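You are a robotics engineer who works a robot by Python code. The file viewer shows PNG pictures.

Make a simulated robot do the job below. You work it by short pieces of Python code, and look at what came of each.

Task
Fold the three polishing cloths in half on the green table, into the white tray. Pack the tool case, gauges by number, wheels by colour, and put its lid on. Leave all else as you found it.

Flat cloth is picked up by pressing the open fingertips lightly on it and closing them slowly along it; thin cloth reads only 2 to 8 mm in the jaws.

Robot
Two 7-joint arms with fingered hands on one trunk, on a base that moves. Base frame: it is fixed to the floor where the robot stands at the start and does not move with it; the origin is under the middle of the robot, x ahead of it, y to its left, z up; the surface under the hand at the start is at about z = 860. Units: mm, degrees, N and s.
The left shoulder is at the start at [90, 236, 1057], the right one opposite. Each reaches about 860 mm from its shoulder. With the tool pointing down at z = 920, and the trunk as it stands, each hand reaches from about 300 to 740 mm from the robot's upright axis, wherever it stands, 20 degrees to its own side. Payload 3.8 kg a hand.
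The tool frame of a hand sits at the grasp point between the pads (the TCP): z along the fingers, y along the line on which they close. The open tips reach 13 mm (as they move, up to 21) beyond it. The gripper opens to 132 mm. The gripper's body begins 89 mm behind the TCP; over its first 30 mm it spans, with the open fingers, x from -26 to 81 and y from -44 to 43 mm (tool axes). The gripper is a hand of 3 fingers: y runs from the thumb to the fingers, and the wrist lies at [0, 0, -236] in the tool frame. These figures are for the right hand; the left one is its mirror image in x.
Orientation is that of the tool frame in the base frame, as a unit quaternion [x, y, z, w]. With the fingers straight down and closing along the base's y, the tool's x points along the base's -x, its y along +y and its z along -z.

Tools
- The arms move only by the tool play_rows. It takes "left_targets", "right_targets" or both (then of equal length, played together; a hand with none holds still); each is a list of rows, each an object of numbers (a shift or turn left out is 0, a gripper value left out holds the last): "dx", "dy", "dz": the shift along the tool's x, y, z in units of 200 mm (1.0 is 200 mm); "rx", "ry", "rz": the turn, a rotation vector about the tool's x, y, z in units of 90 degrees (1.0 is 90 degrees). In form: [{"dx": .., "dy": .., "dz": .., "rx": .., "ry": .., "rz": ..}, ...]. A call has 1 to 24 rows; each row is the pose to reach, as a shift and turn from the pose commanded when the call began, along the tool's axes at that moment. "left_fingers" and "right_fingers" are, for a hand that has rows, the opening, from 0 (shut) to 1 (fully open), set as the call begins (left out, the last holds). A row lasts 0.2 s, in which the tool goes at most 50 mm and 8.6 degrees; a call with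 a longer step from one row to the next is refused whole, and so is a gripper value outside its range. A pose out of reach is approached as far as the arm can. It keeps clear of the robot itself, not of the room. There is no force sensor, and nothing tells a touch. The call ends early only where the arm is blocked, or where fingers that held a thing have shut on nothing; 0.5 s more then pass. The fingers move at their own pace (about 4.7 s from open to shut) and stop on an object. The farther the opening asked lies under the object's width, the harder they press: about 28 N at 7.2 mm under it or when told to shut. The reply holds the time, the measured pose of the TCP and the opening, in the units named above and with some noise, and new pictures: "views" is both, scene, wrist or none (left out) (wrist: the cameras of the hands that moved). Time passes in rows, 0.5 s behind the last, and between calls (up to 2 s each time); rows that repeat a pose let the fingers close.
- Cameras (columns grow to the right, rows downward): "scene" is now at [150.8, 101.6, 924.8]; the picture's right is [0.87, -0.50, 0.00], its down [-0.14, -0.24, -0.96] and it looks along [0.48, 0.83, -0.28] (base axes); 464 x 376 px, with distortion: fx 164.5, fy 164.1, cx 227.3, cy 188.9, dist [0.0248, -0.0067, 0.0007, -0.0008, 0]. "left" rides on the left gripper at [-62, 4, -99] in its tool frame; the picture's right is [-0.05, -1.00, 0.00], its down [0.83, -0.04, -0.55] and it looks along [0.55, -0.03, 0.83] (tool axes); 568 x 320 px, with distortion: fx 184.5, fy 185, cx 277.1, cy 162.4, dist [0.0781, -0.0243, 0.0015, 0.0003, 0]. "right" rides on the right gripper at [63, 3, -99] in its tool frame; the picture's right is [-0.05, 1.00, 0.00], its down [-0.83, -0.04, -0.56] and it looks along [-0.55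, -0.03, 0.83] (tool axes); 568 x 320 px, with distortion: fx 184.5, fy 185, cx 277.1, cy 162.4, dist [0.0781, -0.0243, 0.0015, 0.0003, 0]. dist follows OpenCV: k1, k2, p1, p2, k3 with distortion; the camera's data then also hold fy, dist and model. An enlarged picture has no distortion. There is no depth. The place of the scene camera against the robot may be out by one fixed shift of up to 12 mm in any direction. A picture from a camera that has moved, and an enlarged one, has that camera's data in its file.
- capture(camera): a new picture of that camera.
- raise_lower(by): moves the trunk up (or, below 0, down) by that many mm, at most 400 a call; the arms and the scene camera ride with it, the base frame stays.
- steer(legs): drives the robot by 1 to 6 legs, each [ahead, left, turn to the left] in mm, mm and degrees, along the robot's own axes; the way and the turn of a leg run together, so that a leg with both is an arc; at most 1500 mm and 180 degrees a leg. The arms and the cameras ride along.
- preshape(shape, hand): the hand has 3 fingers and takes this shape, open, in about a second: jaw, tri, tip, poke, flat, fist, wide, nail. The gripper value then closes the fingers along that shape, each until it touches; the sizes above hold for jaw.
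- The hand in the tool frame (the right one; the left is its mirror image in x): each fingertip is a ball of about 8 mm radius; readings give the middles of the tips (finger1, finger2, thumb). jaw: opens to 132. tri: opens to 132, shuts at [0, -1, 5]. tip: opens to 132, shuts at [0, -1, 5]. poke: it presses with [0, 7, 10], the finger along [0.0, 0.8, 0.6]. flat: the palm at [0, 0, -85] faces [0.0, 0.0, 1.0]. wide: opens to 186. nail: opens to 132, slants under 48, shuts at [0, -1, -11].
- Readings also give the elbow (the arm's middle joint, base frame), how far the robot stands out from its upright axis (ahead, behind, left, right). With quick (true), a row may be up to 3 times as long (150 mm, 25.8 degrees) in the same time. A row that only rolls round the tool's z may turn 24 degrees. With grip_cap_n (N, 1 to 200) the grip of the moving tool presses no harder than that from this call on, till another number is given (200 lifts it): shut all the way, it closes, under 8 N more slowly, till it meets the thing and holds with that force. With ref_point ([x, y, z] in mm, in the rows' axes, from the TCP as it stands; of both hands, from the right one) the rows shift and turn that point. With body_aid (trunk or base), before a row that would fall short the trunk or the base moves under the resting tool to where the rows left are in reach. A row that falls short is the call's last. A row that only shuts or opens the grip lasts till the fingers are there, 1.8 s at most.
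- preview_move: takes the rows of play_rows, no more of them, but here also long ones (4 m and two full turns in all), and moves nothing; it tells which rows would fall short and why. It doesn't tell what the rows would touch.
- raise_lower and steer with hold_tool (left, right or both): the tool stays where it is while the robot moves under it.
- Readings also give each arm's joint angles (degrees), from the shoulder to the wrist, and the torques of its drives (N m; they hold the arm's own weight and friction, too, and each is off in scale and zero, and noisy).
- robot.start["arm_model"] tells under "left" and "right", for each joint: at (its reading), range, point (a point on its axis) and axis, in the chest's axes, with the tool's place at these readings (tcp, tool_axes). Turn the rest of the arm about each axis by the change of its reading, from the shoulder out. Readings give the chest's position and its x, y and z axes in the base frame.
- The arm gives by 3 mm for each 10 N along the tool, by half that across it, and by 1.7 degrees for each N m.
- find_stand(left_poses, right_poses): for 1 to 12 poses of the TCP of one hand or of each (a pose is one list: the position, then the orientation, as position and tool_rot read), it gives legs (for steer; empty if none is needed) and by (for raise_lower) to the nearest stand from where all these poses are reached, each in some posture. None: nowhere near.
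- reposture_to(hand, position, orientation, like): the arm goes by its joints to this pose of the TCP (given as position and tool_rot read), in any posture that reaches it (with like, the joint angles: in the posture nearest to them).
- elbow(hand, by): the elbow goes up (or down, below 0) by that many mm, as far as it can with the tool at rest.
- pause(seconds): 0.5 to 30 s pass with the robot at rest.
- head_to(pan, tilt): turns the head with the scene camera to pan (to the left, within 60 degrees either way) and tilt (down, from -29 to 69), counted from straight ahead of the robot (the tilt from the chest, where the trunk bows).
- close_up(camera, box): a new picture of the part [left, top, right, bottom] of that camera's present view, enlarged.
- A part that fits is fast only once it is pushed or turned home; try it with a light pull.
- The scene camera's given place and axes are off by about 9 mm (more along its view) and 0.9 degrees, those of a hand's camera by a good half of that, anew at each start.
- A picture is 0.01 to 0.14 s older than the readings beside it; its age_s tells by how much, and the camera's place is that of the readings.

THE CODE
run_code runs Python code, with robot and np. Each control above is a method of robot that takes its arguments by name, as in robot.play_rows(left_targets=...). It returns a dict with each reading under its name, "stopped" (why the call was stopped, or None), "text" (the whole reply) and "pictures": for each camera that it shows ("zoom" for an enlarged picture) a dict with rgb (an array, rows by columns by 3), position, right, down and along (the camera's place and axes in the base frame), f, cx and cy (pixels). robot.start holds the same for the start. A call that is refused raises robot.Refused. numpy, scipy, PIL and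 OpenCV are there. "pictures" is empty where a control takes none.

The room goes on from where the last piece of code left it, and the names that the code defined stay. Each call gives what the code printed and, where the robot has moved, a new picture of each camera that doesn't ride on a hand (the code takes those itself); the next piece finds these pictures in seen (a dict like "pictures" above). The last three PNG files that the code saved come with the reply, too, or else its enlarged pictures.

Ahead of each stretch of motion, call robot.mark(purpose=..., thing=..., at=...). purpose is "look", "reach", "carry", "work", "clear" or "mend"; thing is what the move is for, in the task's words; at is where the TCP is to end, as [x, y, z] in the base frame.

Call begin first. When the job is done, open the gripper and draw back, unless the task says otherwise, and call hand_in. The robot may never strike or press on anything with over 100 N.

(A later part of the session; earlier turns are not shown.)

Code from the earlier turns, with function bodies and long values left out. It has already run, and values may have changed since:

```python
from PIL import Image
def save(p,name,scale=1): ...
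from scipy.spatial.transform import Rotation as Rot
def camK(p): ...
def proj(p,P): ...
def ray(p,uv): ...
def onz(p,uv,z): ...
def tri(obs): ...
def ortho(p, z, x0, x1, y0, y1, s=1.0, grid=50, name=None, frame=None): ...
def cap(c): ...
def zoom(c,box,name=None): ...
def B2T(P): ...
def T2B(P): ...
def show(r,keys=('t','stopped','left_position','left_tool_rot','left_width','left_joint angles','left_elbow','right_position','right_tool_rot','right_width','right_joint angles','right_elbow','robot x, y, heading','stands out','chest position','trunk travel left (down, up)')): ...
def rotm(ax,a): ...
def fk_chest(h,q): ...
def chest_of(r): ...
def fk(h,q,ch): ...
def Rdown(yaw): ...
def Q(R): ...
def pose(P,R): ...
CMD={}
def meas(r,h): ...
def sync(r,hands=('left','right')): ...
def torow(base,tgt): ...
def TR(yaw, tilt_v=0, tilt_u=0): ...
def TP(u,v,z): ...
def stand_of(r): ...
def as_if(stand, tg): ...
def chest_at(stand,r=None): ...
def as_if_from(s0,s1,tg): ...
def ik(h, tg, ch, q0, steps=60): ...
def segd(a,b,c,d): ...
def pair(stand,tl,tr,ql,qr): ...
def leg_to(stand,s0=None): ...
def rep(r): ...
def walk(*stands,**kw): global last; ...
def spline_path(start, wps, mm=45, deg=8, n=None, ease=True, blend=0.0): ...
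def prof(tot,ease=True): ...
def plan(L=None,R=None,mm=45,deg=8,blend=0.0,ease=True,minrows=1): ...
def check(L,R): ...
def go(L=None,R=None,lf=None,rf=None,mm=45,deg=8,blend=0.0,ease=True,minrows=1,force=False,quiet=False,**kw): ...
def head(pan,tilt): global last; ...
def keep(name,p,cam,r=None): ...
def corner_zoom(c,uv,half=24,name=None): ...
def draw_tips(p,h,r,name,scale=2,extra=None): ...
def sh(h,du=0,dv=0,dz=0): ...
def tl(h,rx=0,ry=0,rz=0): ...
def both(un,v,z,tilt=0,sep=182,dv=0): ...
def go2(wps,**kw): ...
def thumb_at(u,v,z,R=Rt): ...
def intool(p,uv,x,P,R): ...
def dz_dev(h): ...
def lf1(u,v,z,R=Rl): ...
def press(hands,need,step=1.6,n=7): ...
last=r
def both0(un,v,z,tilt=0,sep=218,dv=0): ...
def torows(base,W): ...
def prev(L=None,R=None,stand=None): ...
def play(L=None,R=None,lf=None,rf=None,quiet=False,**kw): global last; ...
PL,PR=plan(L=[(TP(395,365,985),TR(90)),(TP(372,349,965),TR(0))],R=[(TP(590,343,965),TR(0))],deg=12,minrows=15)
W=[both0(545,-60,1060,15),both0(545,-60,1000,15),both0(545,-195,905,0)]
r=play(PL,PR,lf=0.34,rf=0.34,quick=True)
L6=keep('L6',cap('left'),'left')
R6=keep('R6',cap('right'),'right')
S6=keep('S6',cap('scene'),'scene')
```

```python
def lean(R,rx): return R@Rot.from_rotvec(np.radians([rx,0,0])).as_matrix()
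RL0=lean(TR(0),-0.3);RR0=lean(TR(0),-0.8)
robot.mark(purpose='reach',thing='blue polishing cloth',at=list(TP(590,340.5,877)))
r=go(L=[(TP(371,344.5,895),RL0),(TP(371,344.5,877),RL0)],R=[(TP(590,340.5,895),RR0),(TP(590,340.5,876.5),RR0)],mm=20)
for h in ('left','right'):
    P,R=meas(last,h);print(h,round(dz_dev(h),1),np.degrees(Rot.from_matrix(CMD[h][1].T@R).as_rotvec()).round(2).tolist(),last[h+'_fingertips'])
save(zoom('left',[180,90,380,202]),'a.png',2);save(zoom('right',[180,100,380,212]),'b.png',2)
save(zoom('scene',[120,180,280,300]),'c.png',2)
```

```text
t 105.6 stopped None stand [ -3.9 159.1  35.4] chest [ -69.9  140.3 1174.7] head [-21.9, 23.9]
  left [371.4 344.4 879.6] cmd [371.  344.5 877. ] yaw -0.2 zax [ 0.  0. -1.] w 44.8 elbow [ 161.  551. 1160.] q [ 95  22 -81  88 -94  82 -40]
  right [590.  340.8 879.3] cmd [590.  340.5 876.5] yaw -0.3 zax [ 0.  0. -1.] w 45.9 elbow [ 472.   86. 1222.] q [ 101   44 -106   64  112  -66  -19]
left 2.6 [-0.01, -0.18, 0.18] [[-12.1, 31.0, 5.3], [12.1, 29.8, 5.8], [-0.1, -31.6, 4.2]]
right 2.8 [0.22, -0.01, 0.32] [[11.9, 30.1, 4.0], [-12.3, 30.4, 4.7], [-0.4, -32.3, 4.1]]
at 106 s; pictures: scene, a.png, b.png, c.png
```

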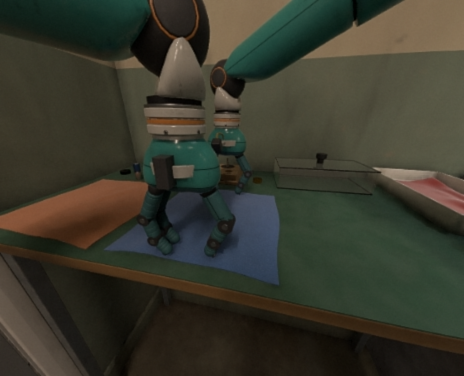

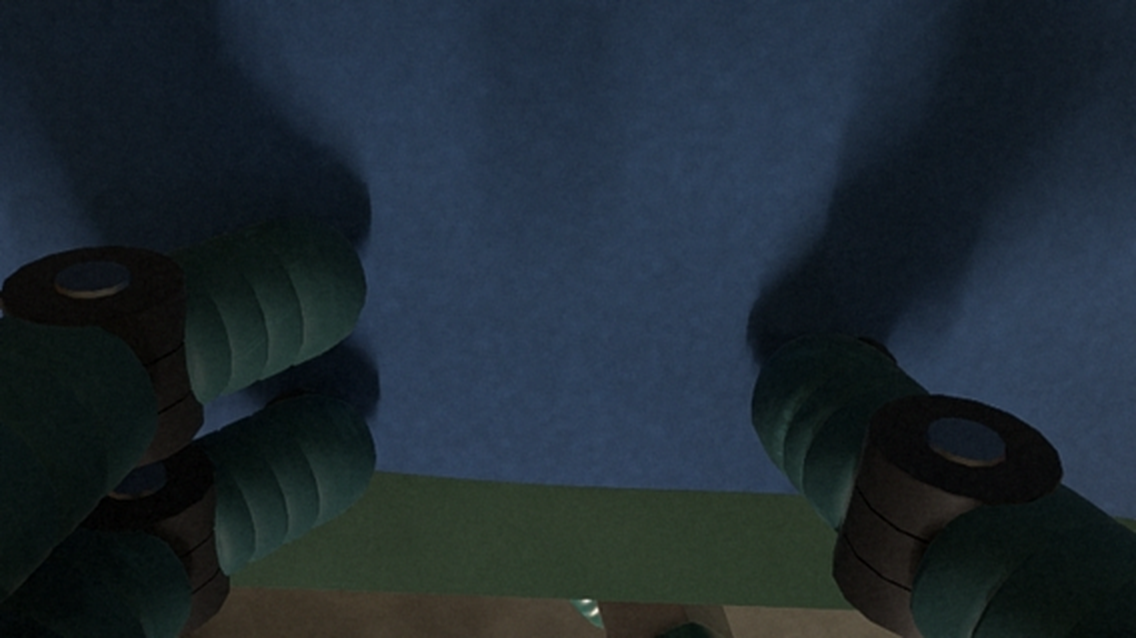

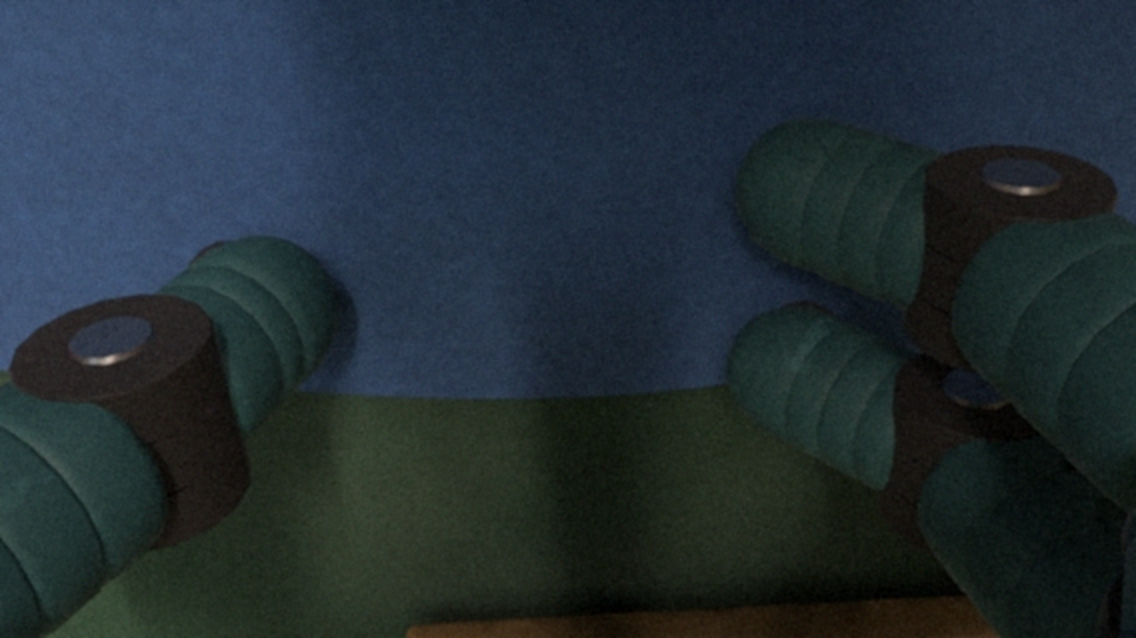

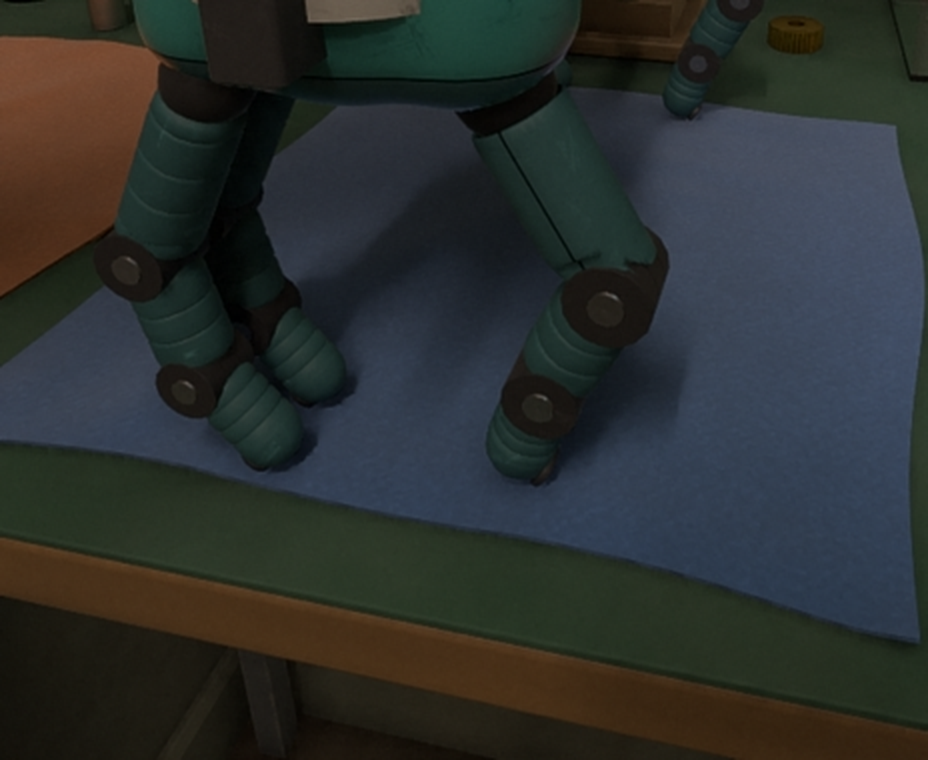

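```python
robot.mark(purpose='work',thing='blue polishing cloth',at=list(TP(590,340.5,877)))
pl,pr=CMD['left'],CMD['right']
r=play(L=[pl]*2,R=[pr]*2,lf=0,rf=0)
print(r['left_fingertips'],r['right_fingertips'])
save(zoom('left',[180,90,380,202]),'a.png',2);save(zoom('right',[180,100,380,212]),'b.png',2)
save(zoom('scene',[120,170,280,300]),'c.png',2)
```

```text
!! stopped in row 2 (left hand): the held thing left the tool; the commanded pose is now the measured one []
t 107.7 stopped stopped in row 2 (left hand): the held thing left the tool; the commanded pose is now the measured one stand [ -3.9 159.1  35.4] chest [ -69.5  141.2 1174.1] head [-21.9, 23.9]
  left [371.1 344.2 877.9] cmd [371.1 344.2 877.9] yaw -0.2 zax [ 0.  0. -1.] w 13.7 elbow [ 161.  552. 1159.] q [ 95  22 -81  88 -94  82 -40]
  right [590.1 341.  877.7] cmd [590.1 341.  877.7] yaw -0.2 zax [-0.  0. -1.] w 15.2 elbow [ 472.   86. 1221.] q [ 102   44 -106   65  112  -66  -19]
[[-11.7, 4.2, 2.0], [12.1, 10.0, 1.9], [0.0, -6.4, -0.6]] [[11.6, -0.7, -1.1], [-11.4, 3.5, -1.1], [0.1, -5.3, -4.4]]
at 108 s; pictures: scene, a.png, b.png, c.png
```

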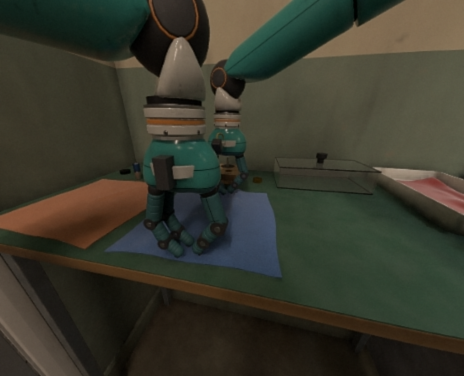

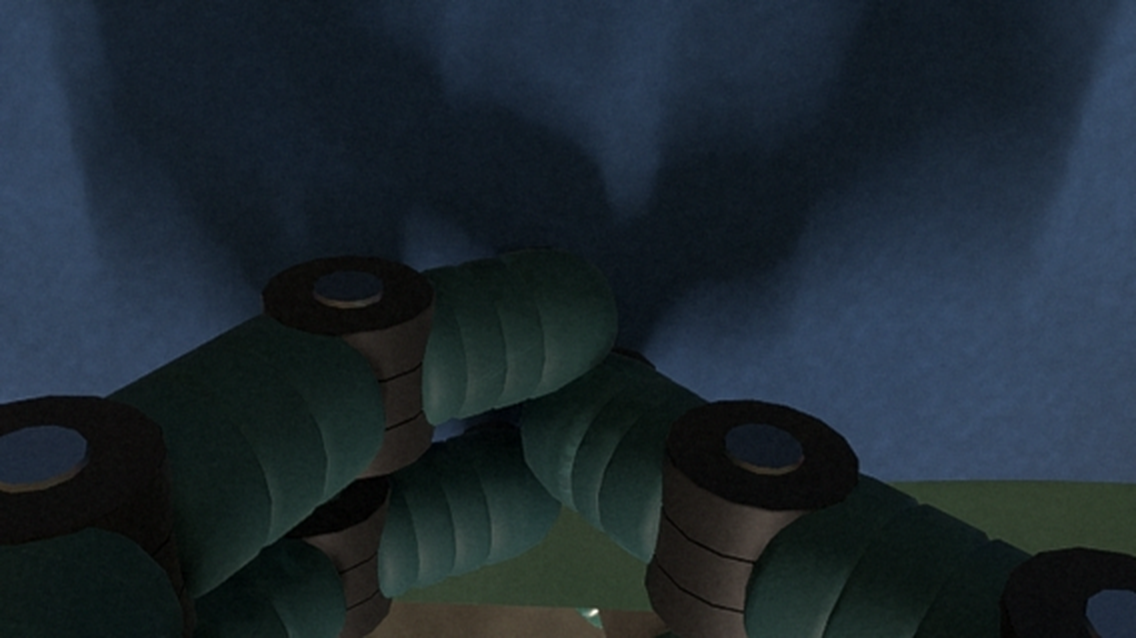

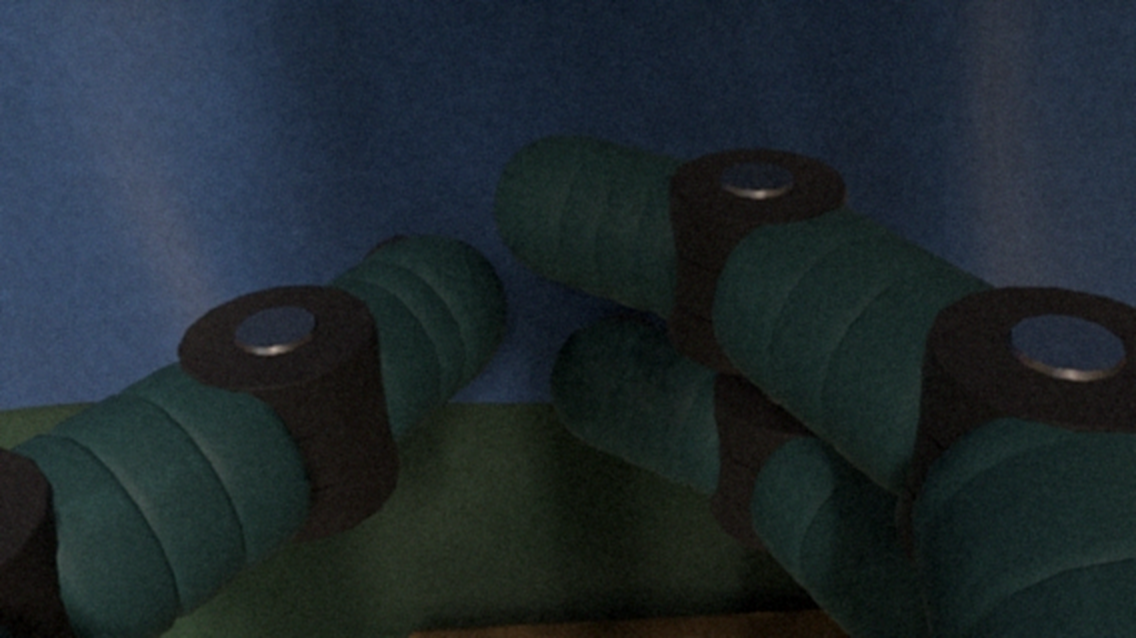

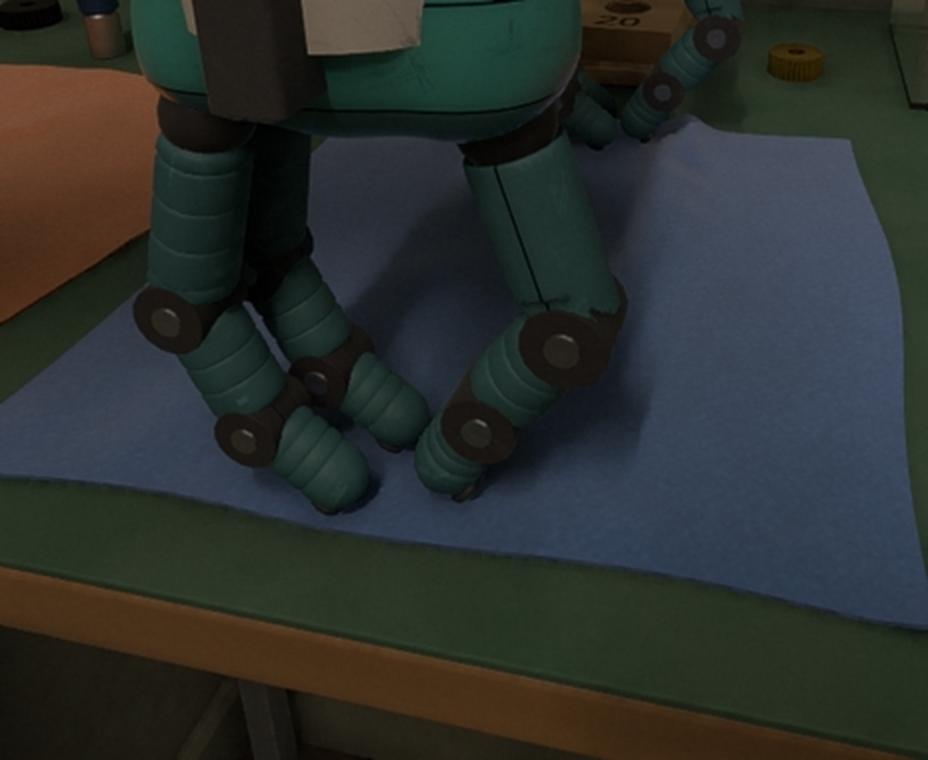

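```python
robot.mark(purpose='mend',thing='blue polishing cloth',at=list(TP(590,340.5,905)))
pl=(TP(372,344.5,905),RL0);pr=(TP(590,340.5,905),RR0)
r=play(L=[(TP(371,344.5,890),RL0)]+[pl]*2,R=[(TP(590,340.5,890),RR0)]+[pr]*2,lf=0.48,rf=0.48)
L6=cap('left');R6=cap('right');S6=cap('scene')
ortho(L6,864,310,480,190,510,3,10,'a.png',frame=T2B)
ortho(R6,864,500,670,190,510,3,10,'b.png',frame=T2B)
ortho(zoom('scene',[90,160,300,310]),864,310,670,190,510,2.5,25,'c.png',frame=T2B)
```

```text
t 108.9 stopped None stand [ -3.9 159.1  35.4] chest [ -69.2  141.2 1174.2] head [-21.9, 23.9]
  left [371.7 344.7 904.6] cmd [372.  344.5 905. ] yaw -0.2 zax [ 0.  0. -1.] w 62.9 elbow [ 161.  554. 1174.] q [ 97  23 -79  89 -92  84 -40]
  right [590.  340.7 904.4] cmd [590.  340.5 905. ] yaw -0.2 zax [-0.  0. -1.] w 63.3 elbow [ 473.   79. 1236.] q [ 104   46 -105   66  112  -69  -19]
at 109 s; pictures: scene, a.png, b.png, c.png
```

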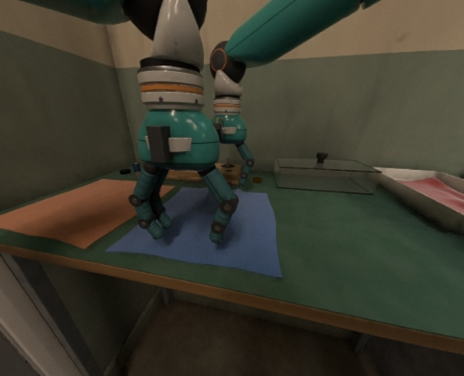

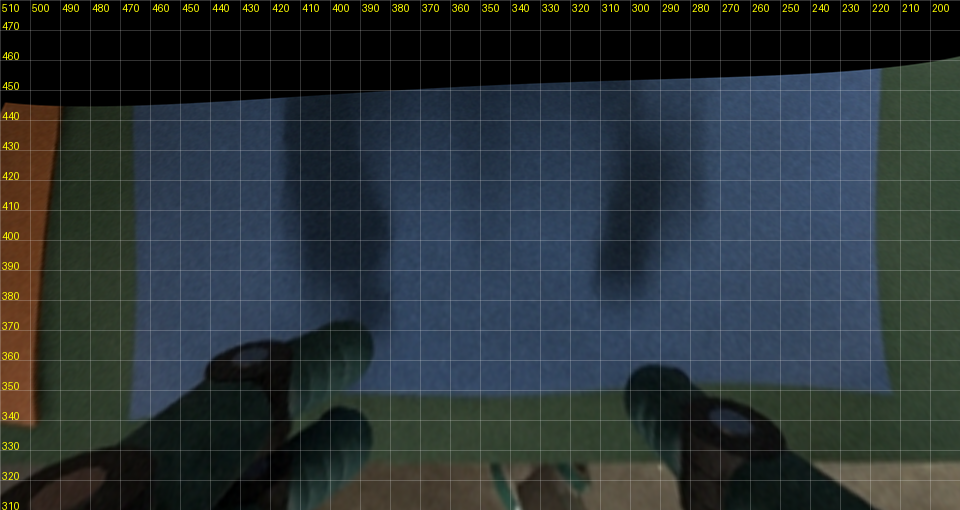

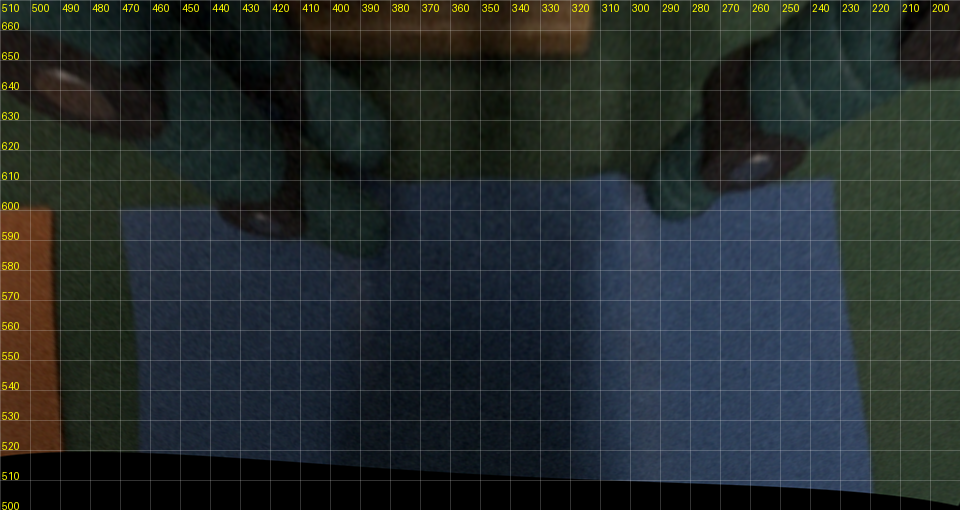

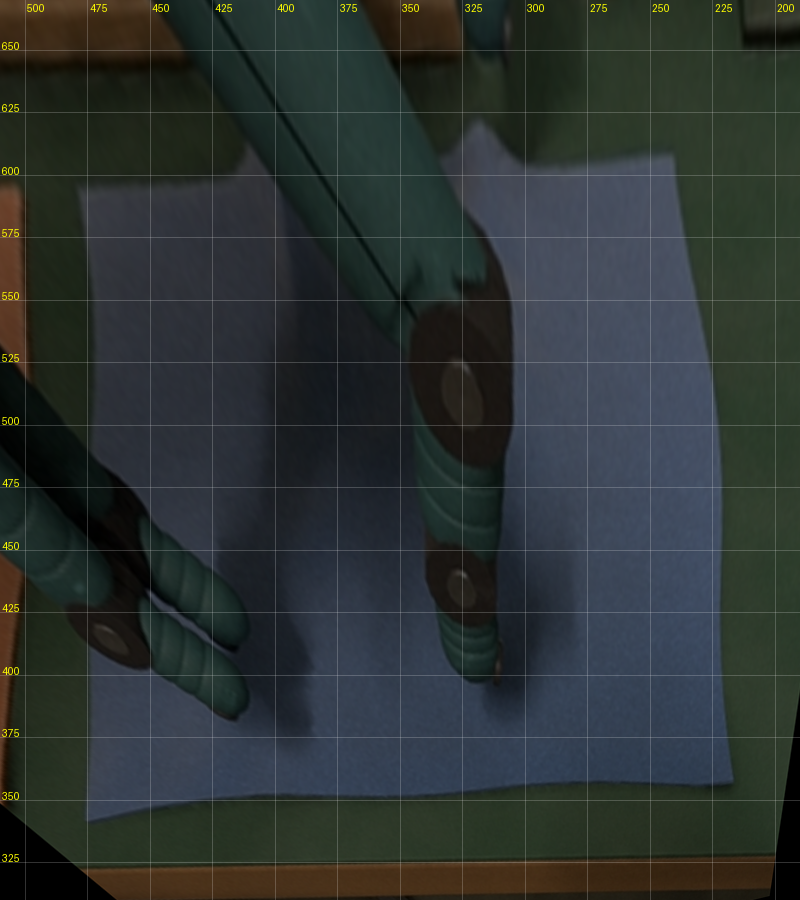

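```python
robot.mark(purpose='work',thing='blue polishing cloth',at=list(TP(589,351,876)))
RL0=lean(TR(2.8),-0.3);RR0=lean(TR(2.8),-0.6)
r=go(L=[(TP(375,340.5,890),RL0),(TP(375,340.5,876.2),RL0)],R=[(TP(588,351,890),RR0),(TP(588,351,876),RR0)],mm=12)
for h in ('left','right'):
    P,R=meas(last,h);print(h,round(dz_dev(h),1),np.degrees(Rot.from_matrix(CMD[h][1].T@R).as_rotvec()).round(2).tolist(),last[h+'_fingertips'])
pl,pr=CMD['left'],CMD['right']
r=play(L=[pl],R=[pr],lf=0.33,rf=0.33)
print(r['left_fingertips'],r['right_fingertips'])
save(zoom('left',[140,70,420,228]),'a.png',2);save(zoom('right',[140,70,420,228]),'b.png',2)
save(zoom('scene',[120,170,280,300]),'c.png',2)
```

```text
t 110.2 stopped None stand [ -3.9 159.1  35.4] chest [ -69.8  139.9 1174.7] head [-21.9, 23.9]
  left [374.9 340.4 879.3] cmd [375.  340.5 876.2] yaw 2.7 zax [ 0.  0. -1.] w 62.9 elbow [ 164.  547. 1160.] q [ 95  21 -81  87 -94  82 -37]
  right [588.  351.3 878.9] cmd [588. 351. 876.] yaw 2.6 zax [ 0.  0. -1.] w 63.3 elbow [ 471.   92. 1216.] q [ 101   43 -104   63  111  -67  -22]
left 3.1 [-0.01, -0.19, 0.06] [[-12.1, 40.5, 4.9], [12.1, 40.0, 5.3], [0.4, -40.0, 3.8]]
right 2.9 [-0.4, -0.24, 0.17] [[12.1, 38.9, 5.1], [-11.6, 38.9, 5.1], [0.2, -40.9, 3.6]]
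t 112.1 stopped None stand [ -3.8 159.1  35.4] chest [ -69.5  140.8 1174.5] head [-21.9, 23.9]
  left [375.5 340.9 878.4] cmd [375.  340.5 876.2] yaw 2.7 zax [ 0.  0. -1.] w 19.6 elbow [ 164.  547. 1159.] q [ 95  21 -81  87 -94  82 -37]
  right [588.1 350.8 877.6] cmd [588. 351. 876.] yaw 2.6 zax [ 0.  0. -1.] w 16.6 elbow [ 471.   92. 1216.] q [ 101   43 -104   63  111  -67  -22]
[[-12.7, 9.2, 1.2], [12.1, 14.0, 1.7], [0.1, -8.0, -1.2]] [[11.7, 10.7, 3.4], [-11.4, 13.7, 3.4], [0.2, -10.9, 0.9]]
at 113 s; pictures: scene, a.png, b.png, c.png
```

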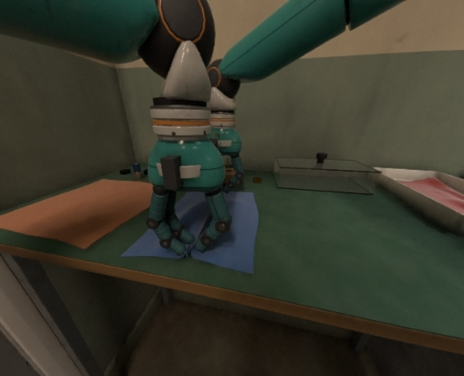

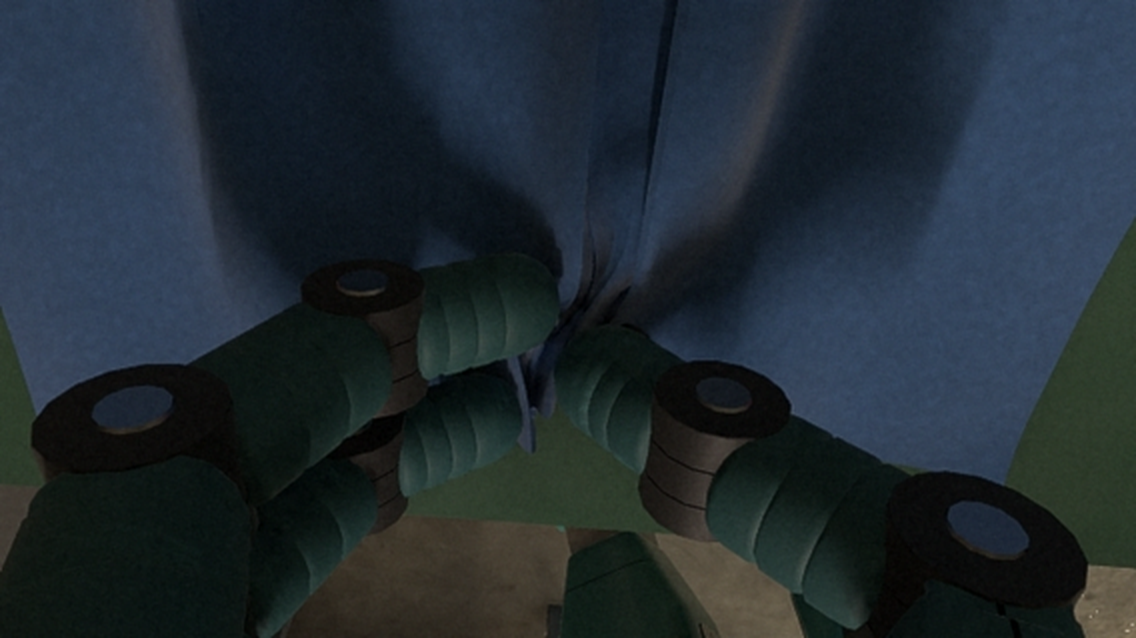

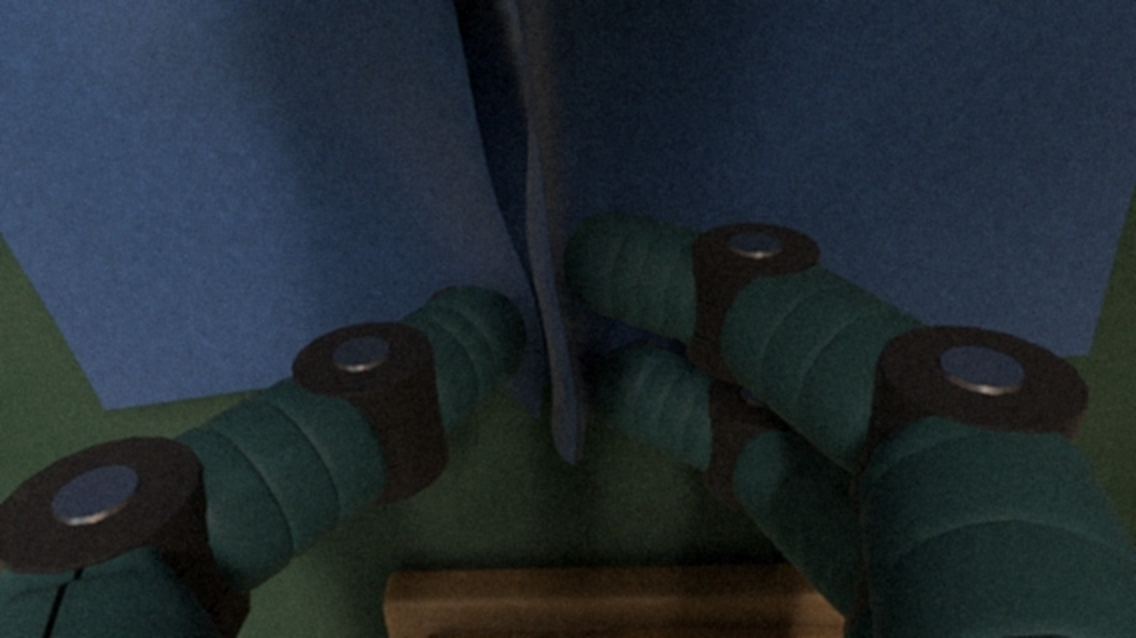

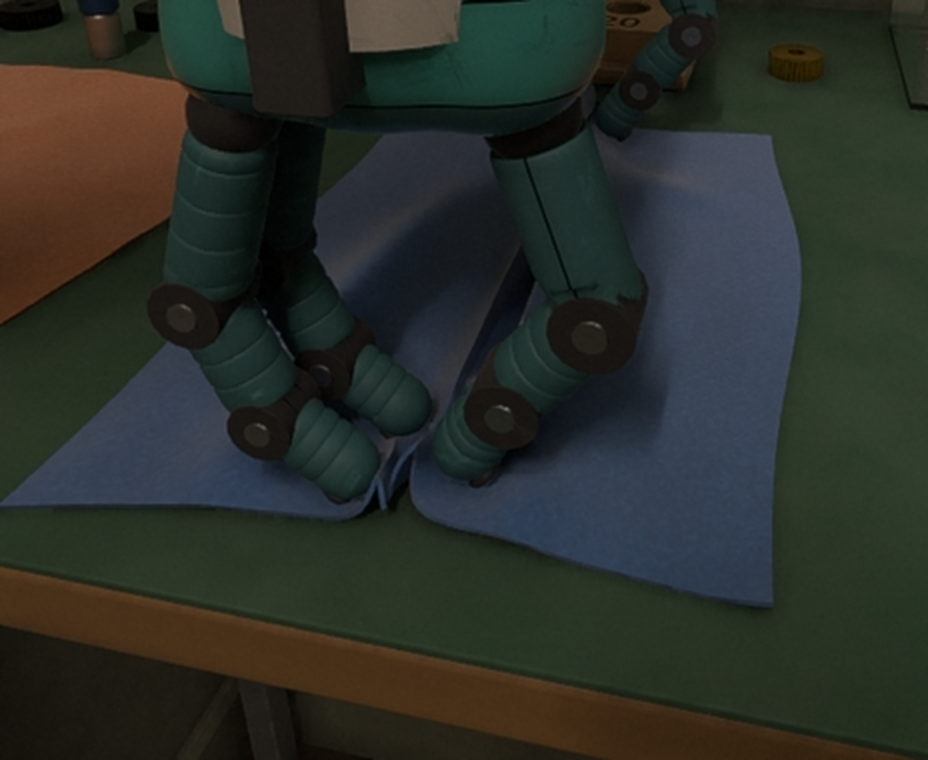

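```python
robot.mark(purpose='mend',thing='blue polishing cloth',at=list(TP(588,351,876)))
r=play(L=[pl],R=[pr],lf=0.40,rf=0.40)
print(r['left_fingertips'],r['right_fingertips'])
def bright(p,name,g=0.65,scale=2):
    a=np.asarray(p['rgb']).astype(float);im=Image.fromarray(np.clip((a/255)**g*255,0,255).astype(np.uint8));im.resize((im.width*scale,im.height*scale),Image.LANCZOS).save(name)
bright(zoom('left',[140,70,420,228]),'a.png');bright(zoom('right',[140,70,420,228]),'b.png')
bright(zoom('scene',[120,170,280,300]),'c.png')
```

```text
t 113.9 stopped None stand [ -3.9 159.1  35.4] chest [ -69.8  140.6 1174.5] head [-21.9, 23.9]
  left [374.7 341.2 878.8] cmd [375.  340.5 876.2] yaw 2.7 zax [ 0.  0. -1.] w 50.0 elbow [ 164.  547. 1159.] q [ 95  21 -81  87 -94  82 -37]
  right [587.7 351.1 878.6] cmd [588. 351. 876.] yaw 2.6 zax [ 0.  0. -1.] w 56.2 elbow [ 471.   92. 1216.] q [ 101   43 -104   63  111  -67  -22]
[[-11.8, 35.1, 4.6], [12.0, 30.5, 3.9], [0.3, -32.4, 2.8]] [[12.5, 36.1, 4.7], [-11.7, 33.7, 3.6], [0.4, -37.4, 3.4]]
at 115 s; pictures: scene, a.png, b.png, c.png
```

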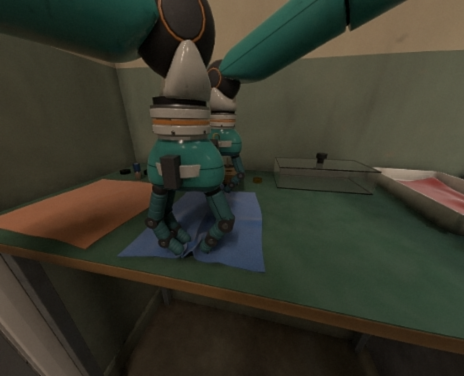

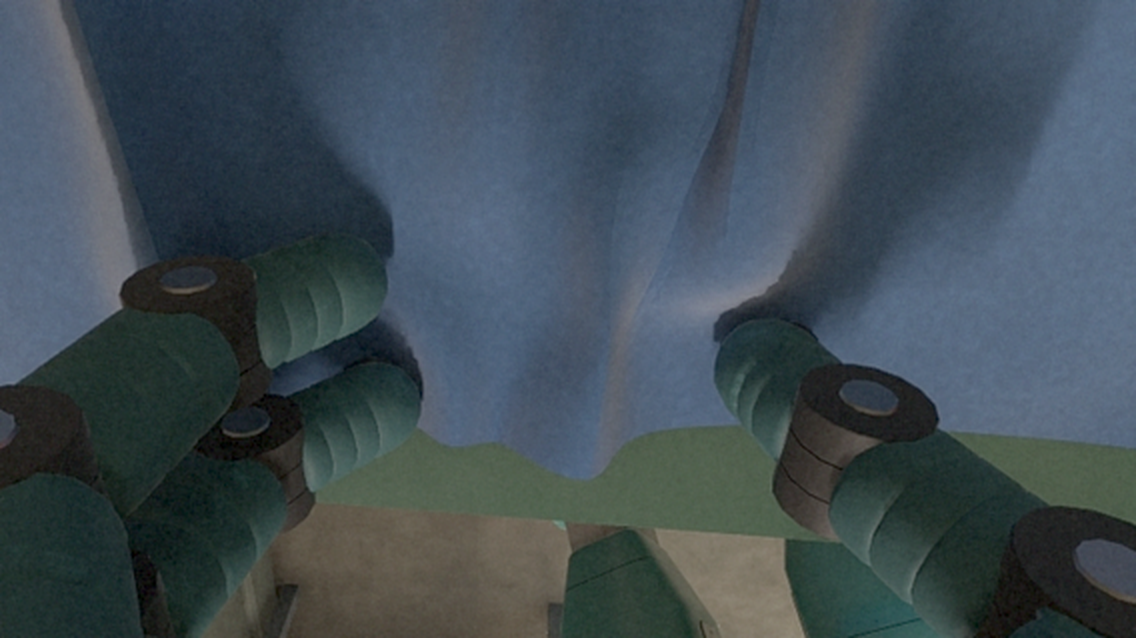

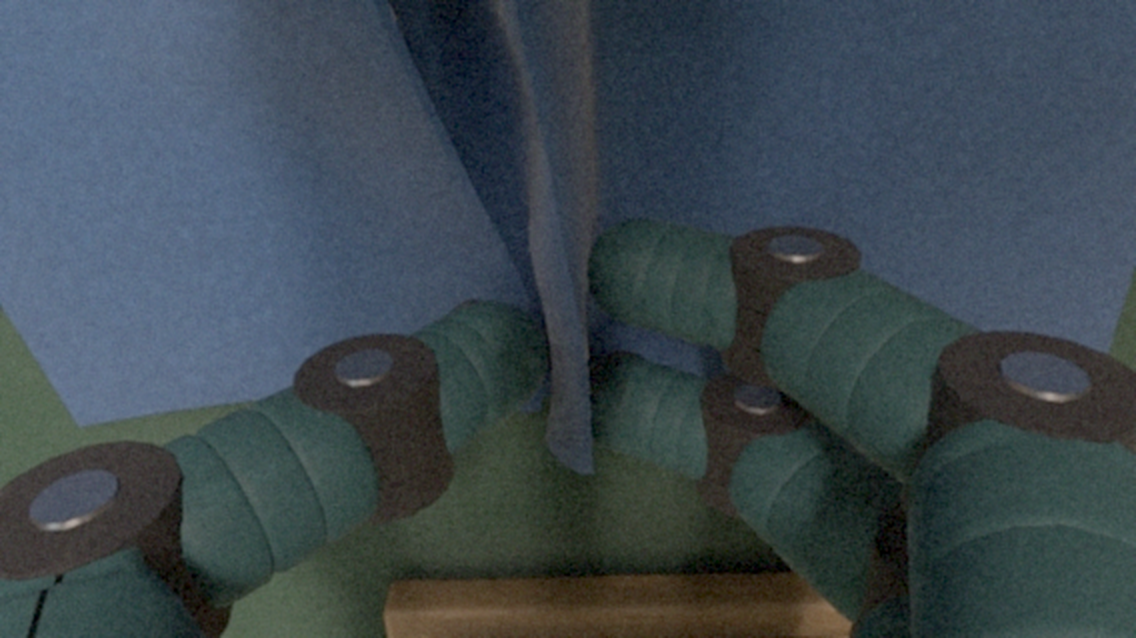

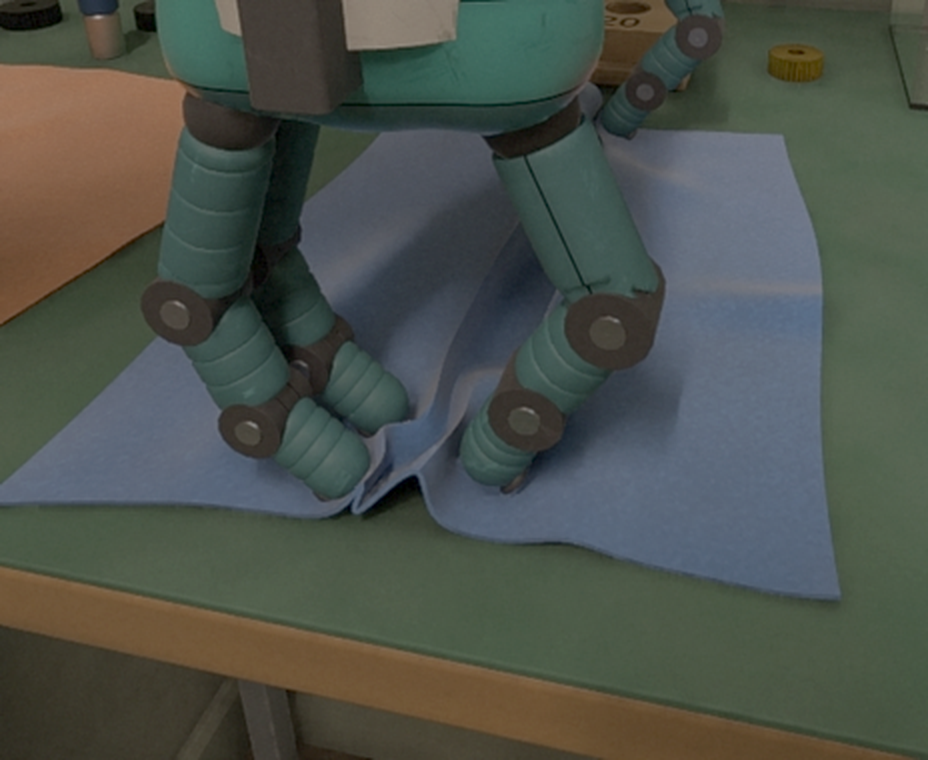

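```python
r=robot.capture(camera='scene');print(r['text'])
bright(zoom('left',[140,70,420,228]),'a.png');bright(zoom('right',[140,70,420,228]),'b.png')
bright(zoom('scene',[120,170,280,300]),'c.png')
```

```text
taken
at 115 s; pictures: a.png, b.png, c.png
```

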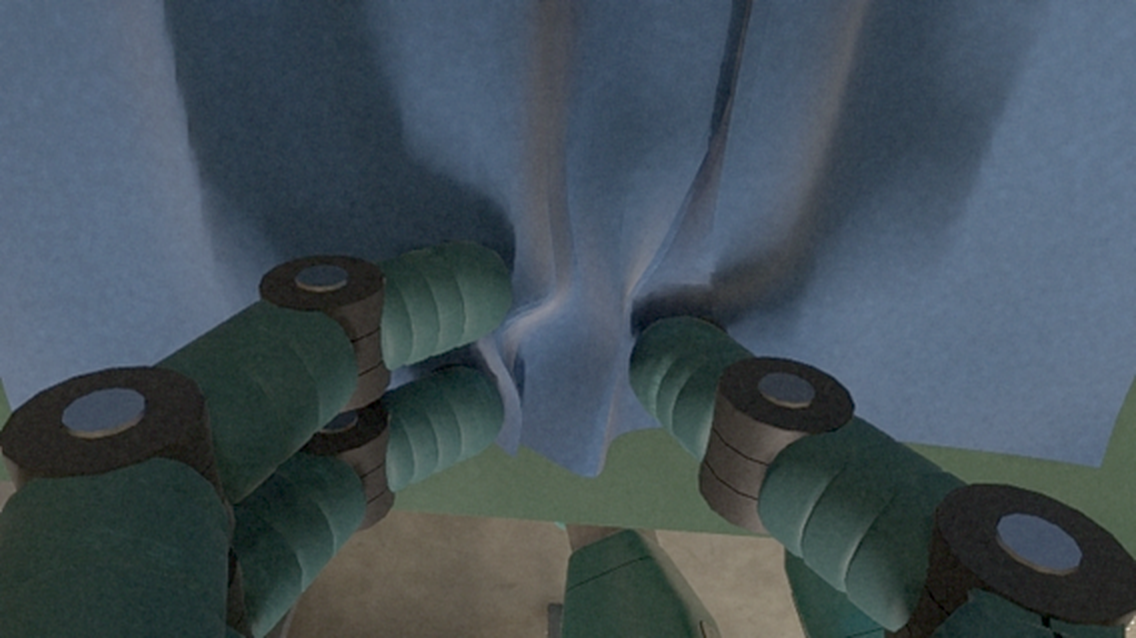

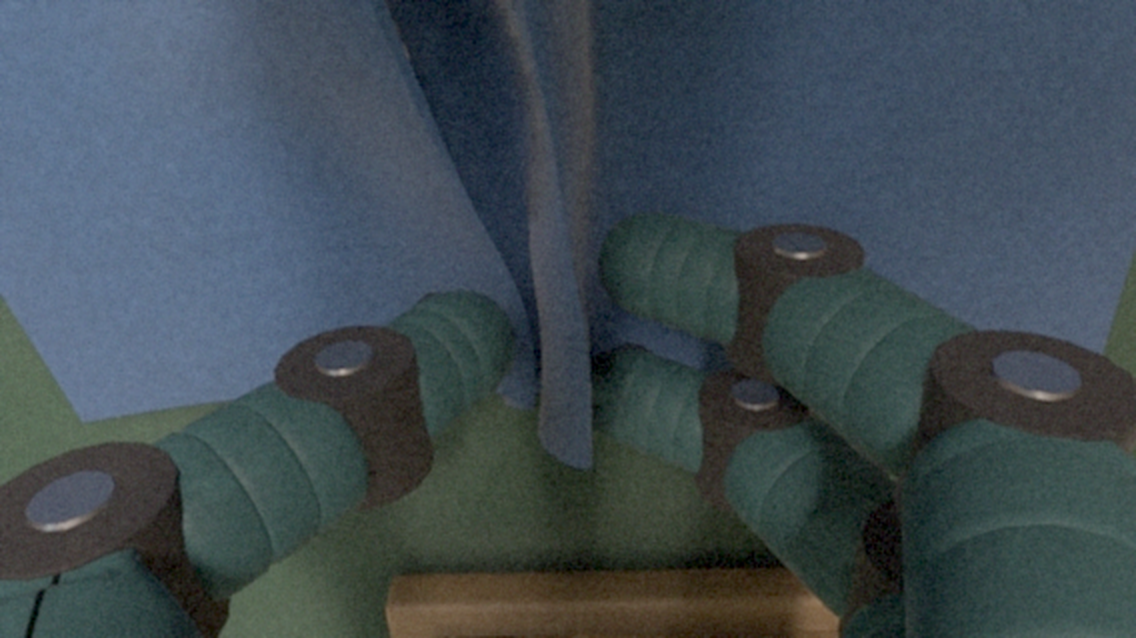

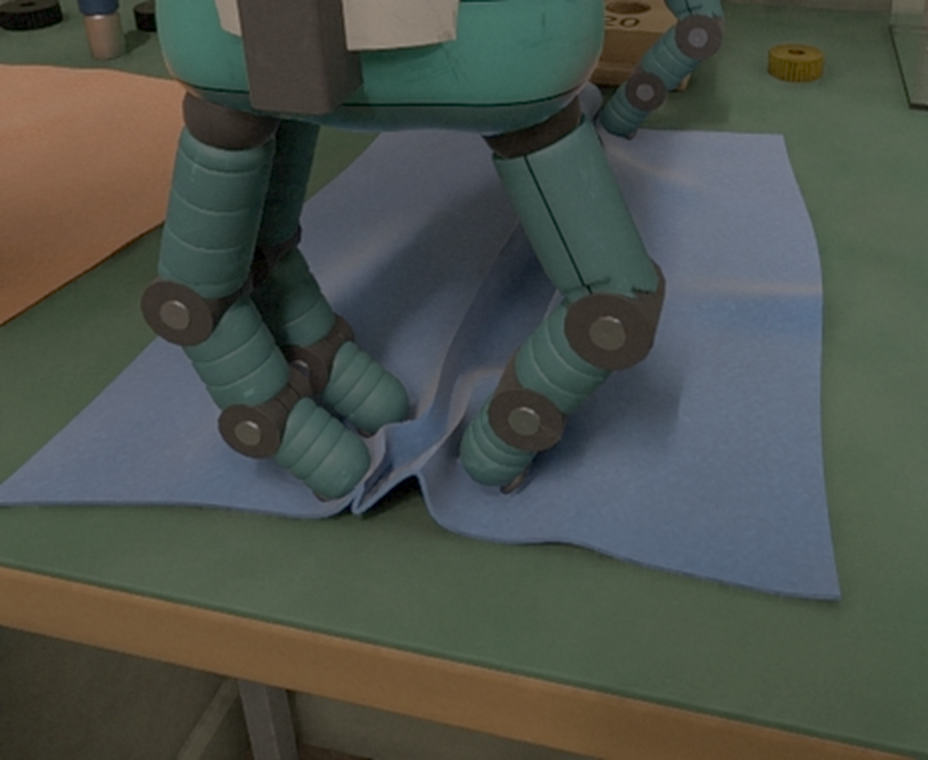

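```python
L6=cap('left');R6=cap('right')
def bor(p,*a,name,g=0.65,**k):
    q=dict(p);q['rgb']=np.clip((np.asarray(p['rgb'])/255.)**g*255,0,255).astype(np.uint8);return ortho(q,*a,name=name,frame=T2B,**k)
bor(L6,864,310,480,190,510,3,10,name='a.png')
bor(R6,864,500,670,190,510,3,10,name='b.png')
bor(zoom('scene',[90,160,300,310]),864,310,670,190,510,2.5,25,name='c.png')
```

```text
at 115 s; pictures: a.png, b.png, c.png
```

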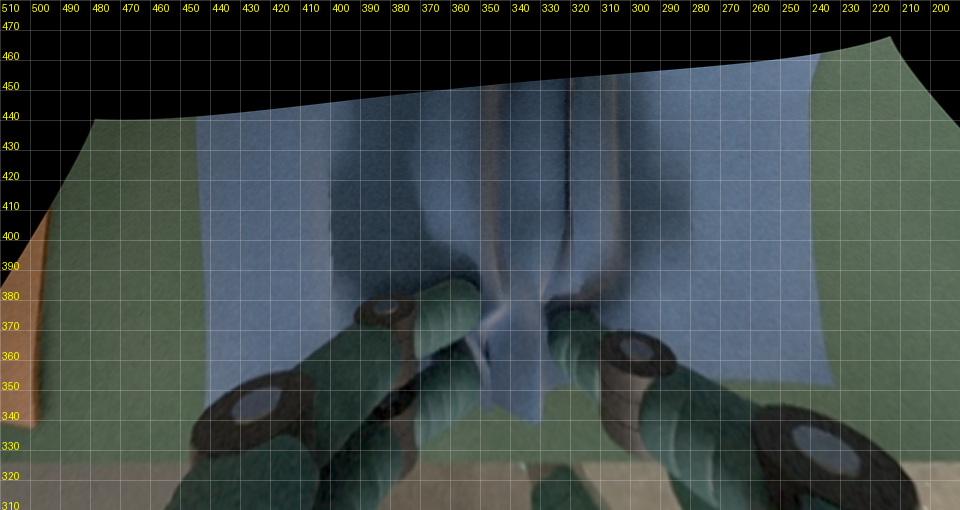

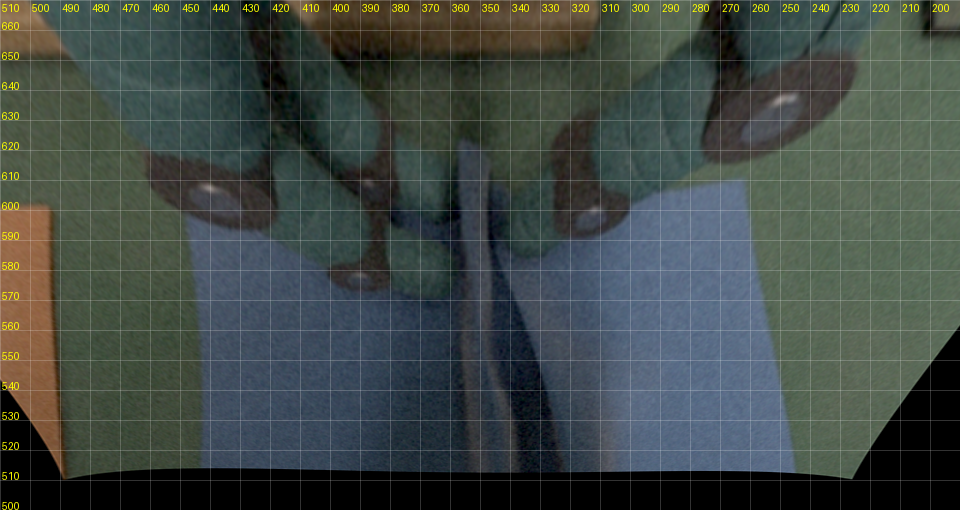

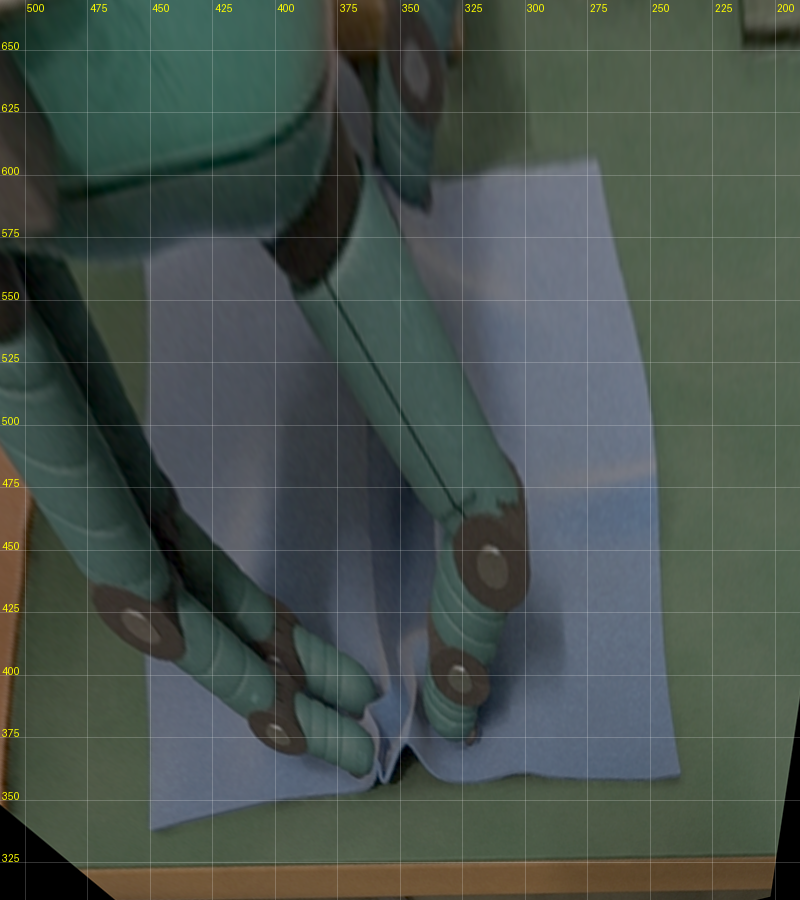

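```python
robot.mark(purpose='work',thing='blue polishing cloth',at=list(TP(589,385,990)))
r=play(L=[pl],R=[pr],lf=0,rf=0)
print(r['left_fingertips'],r['right_fingertips'])
bright(zoom('left',[180,90,380,202]),'a.png');bright(zoom('right',[180,100,380,212]),'b.png')
bright(zoom('scene',[120,170,280,300]),'c.png')
```

```text
t 115.8 stopped None stand [ -3.9 159.1  35.4] chest [ -69.6  141.1 1174.4] head [-21.9, 23.9]
  left [375.1 340.7 877.7] cmd [375.  340.5 876.2] yaw 2.7 zax [ 0.  0. -1.] w 14.4 elbow [ 164.  547. 1159.] q [ 95  21 -81  87 -94  82 -37]
  right [587.5 351.3 877.4] cmd [588. 351. 876.] yaw 2.6 zax [ 0.  0. -1.] w 11.5 elbow [ 471.   92. 1216.] q [ 101   43 -104   63  111  -67  -22]
[[-11.9, 7.2, 2.7], [11.8, 8.1, 1.6], [0.5, -8.1, -1.2]] [[12.2, 9.4, 2.3], [-12.8, 7.8, 2.8], [-0.3, -5.5, 0.2]]
at 116 s; pictures: scene, a.png, b.png, c.png
```

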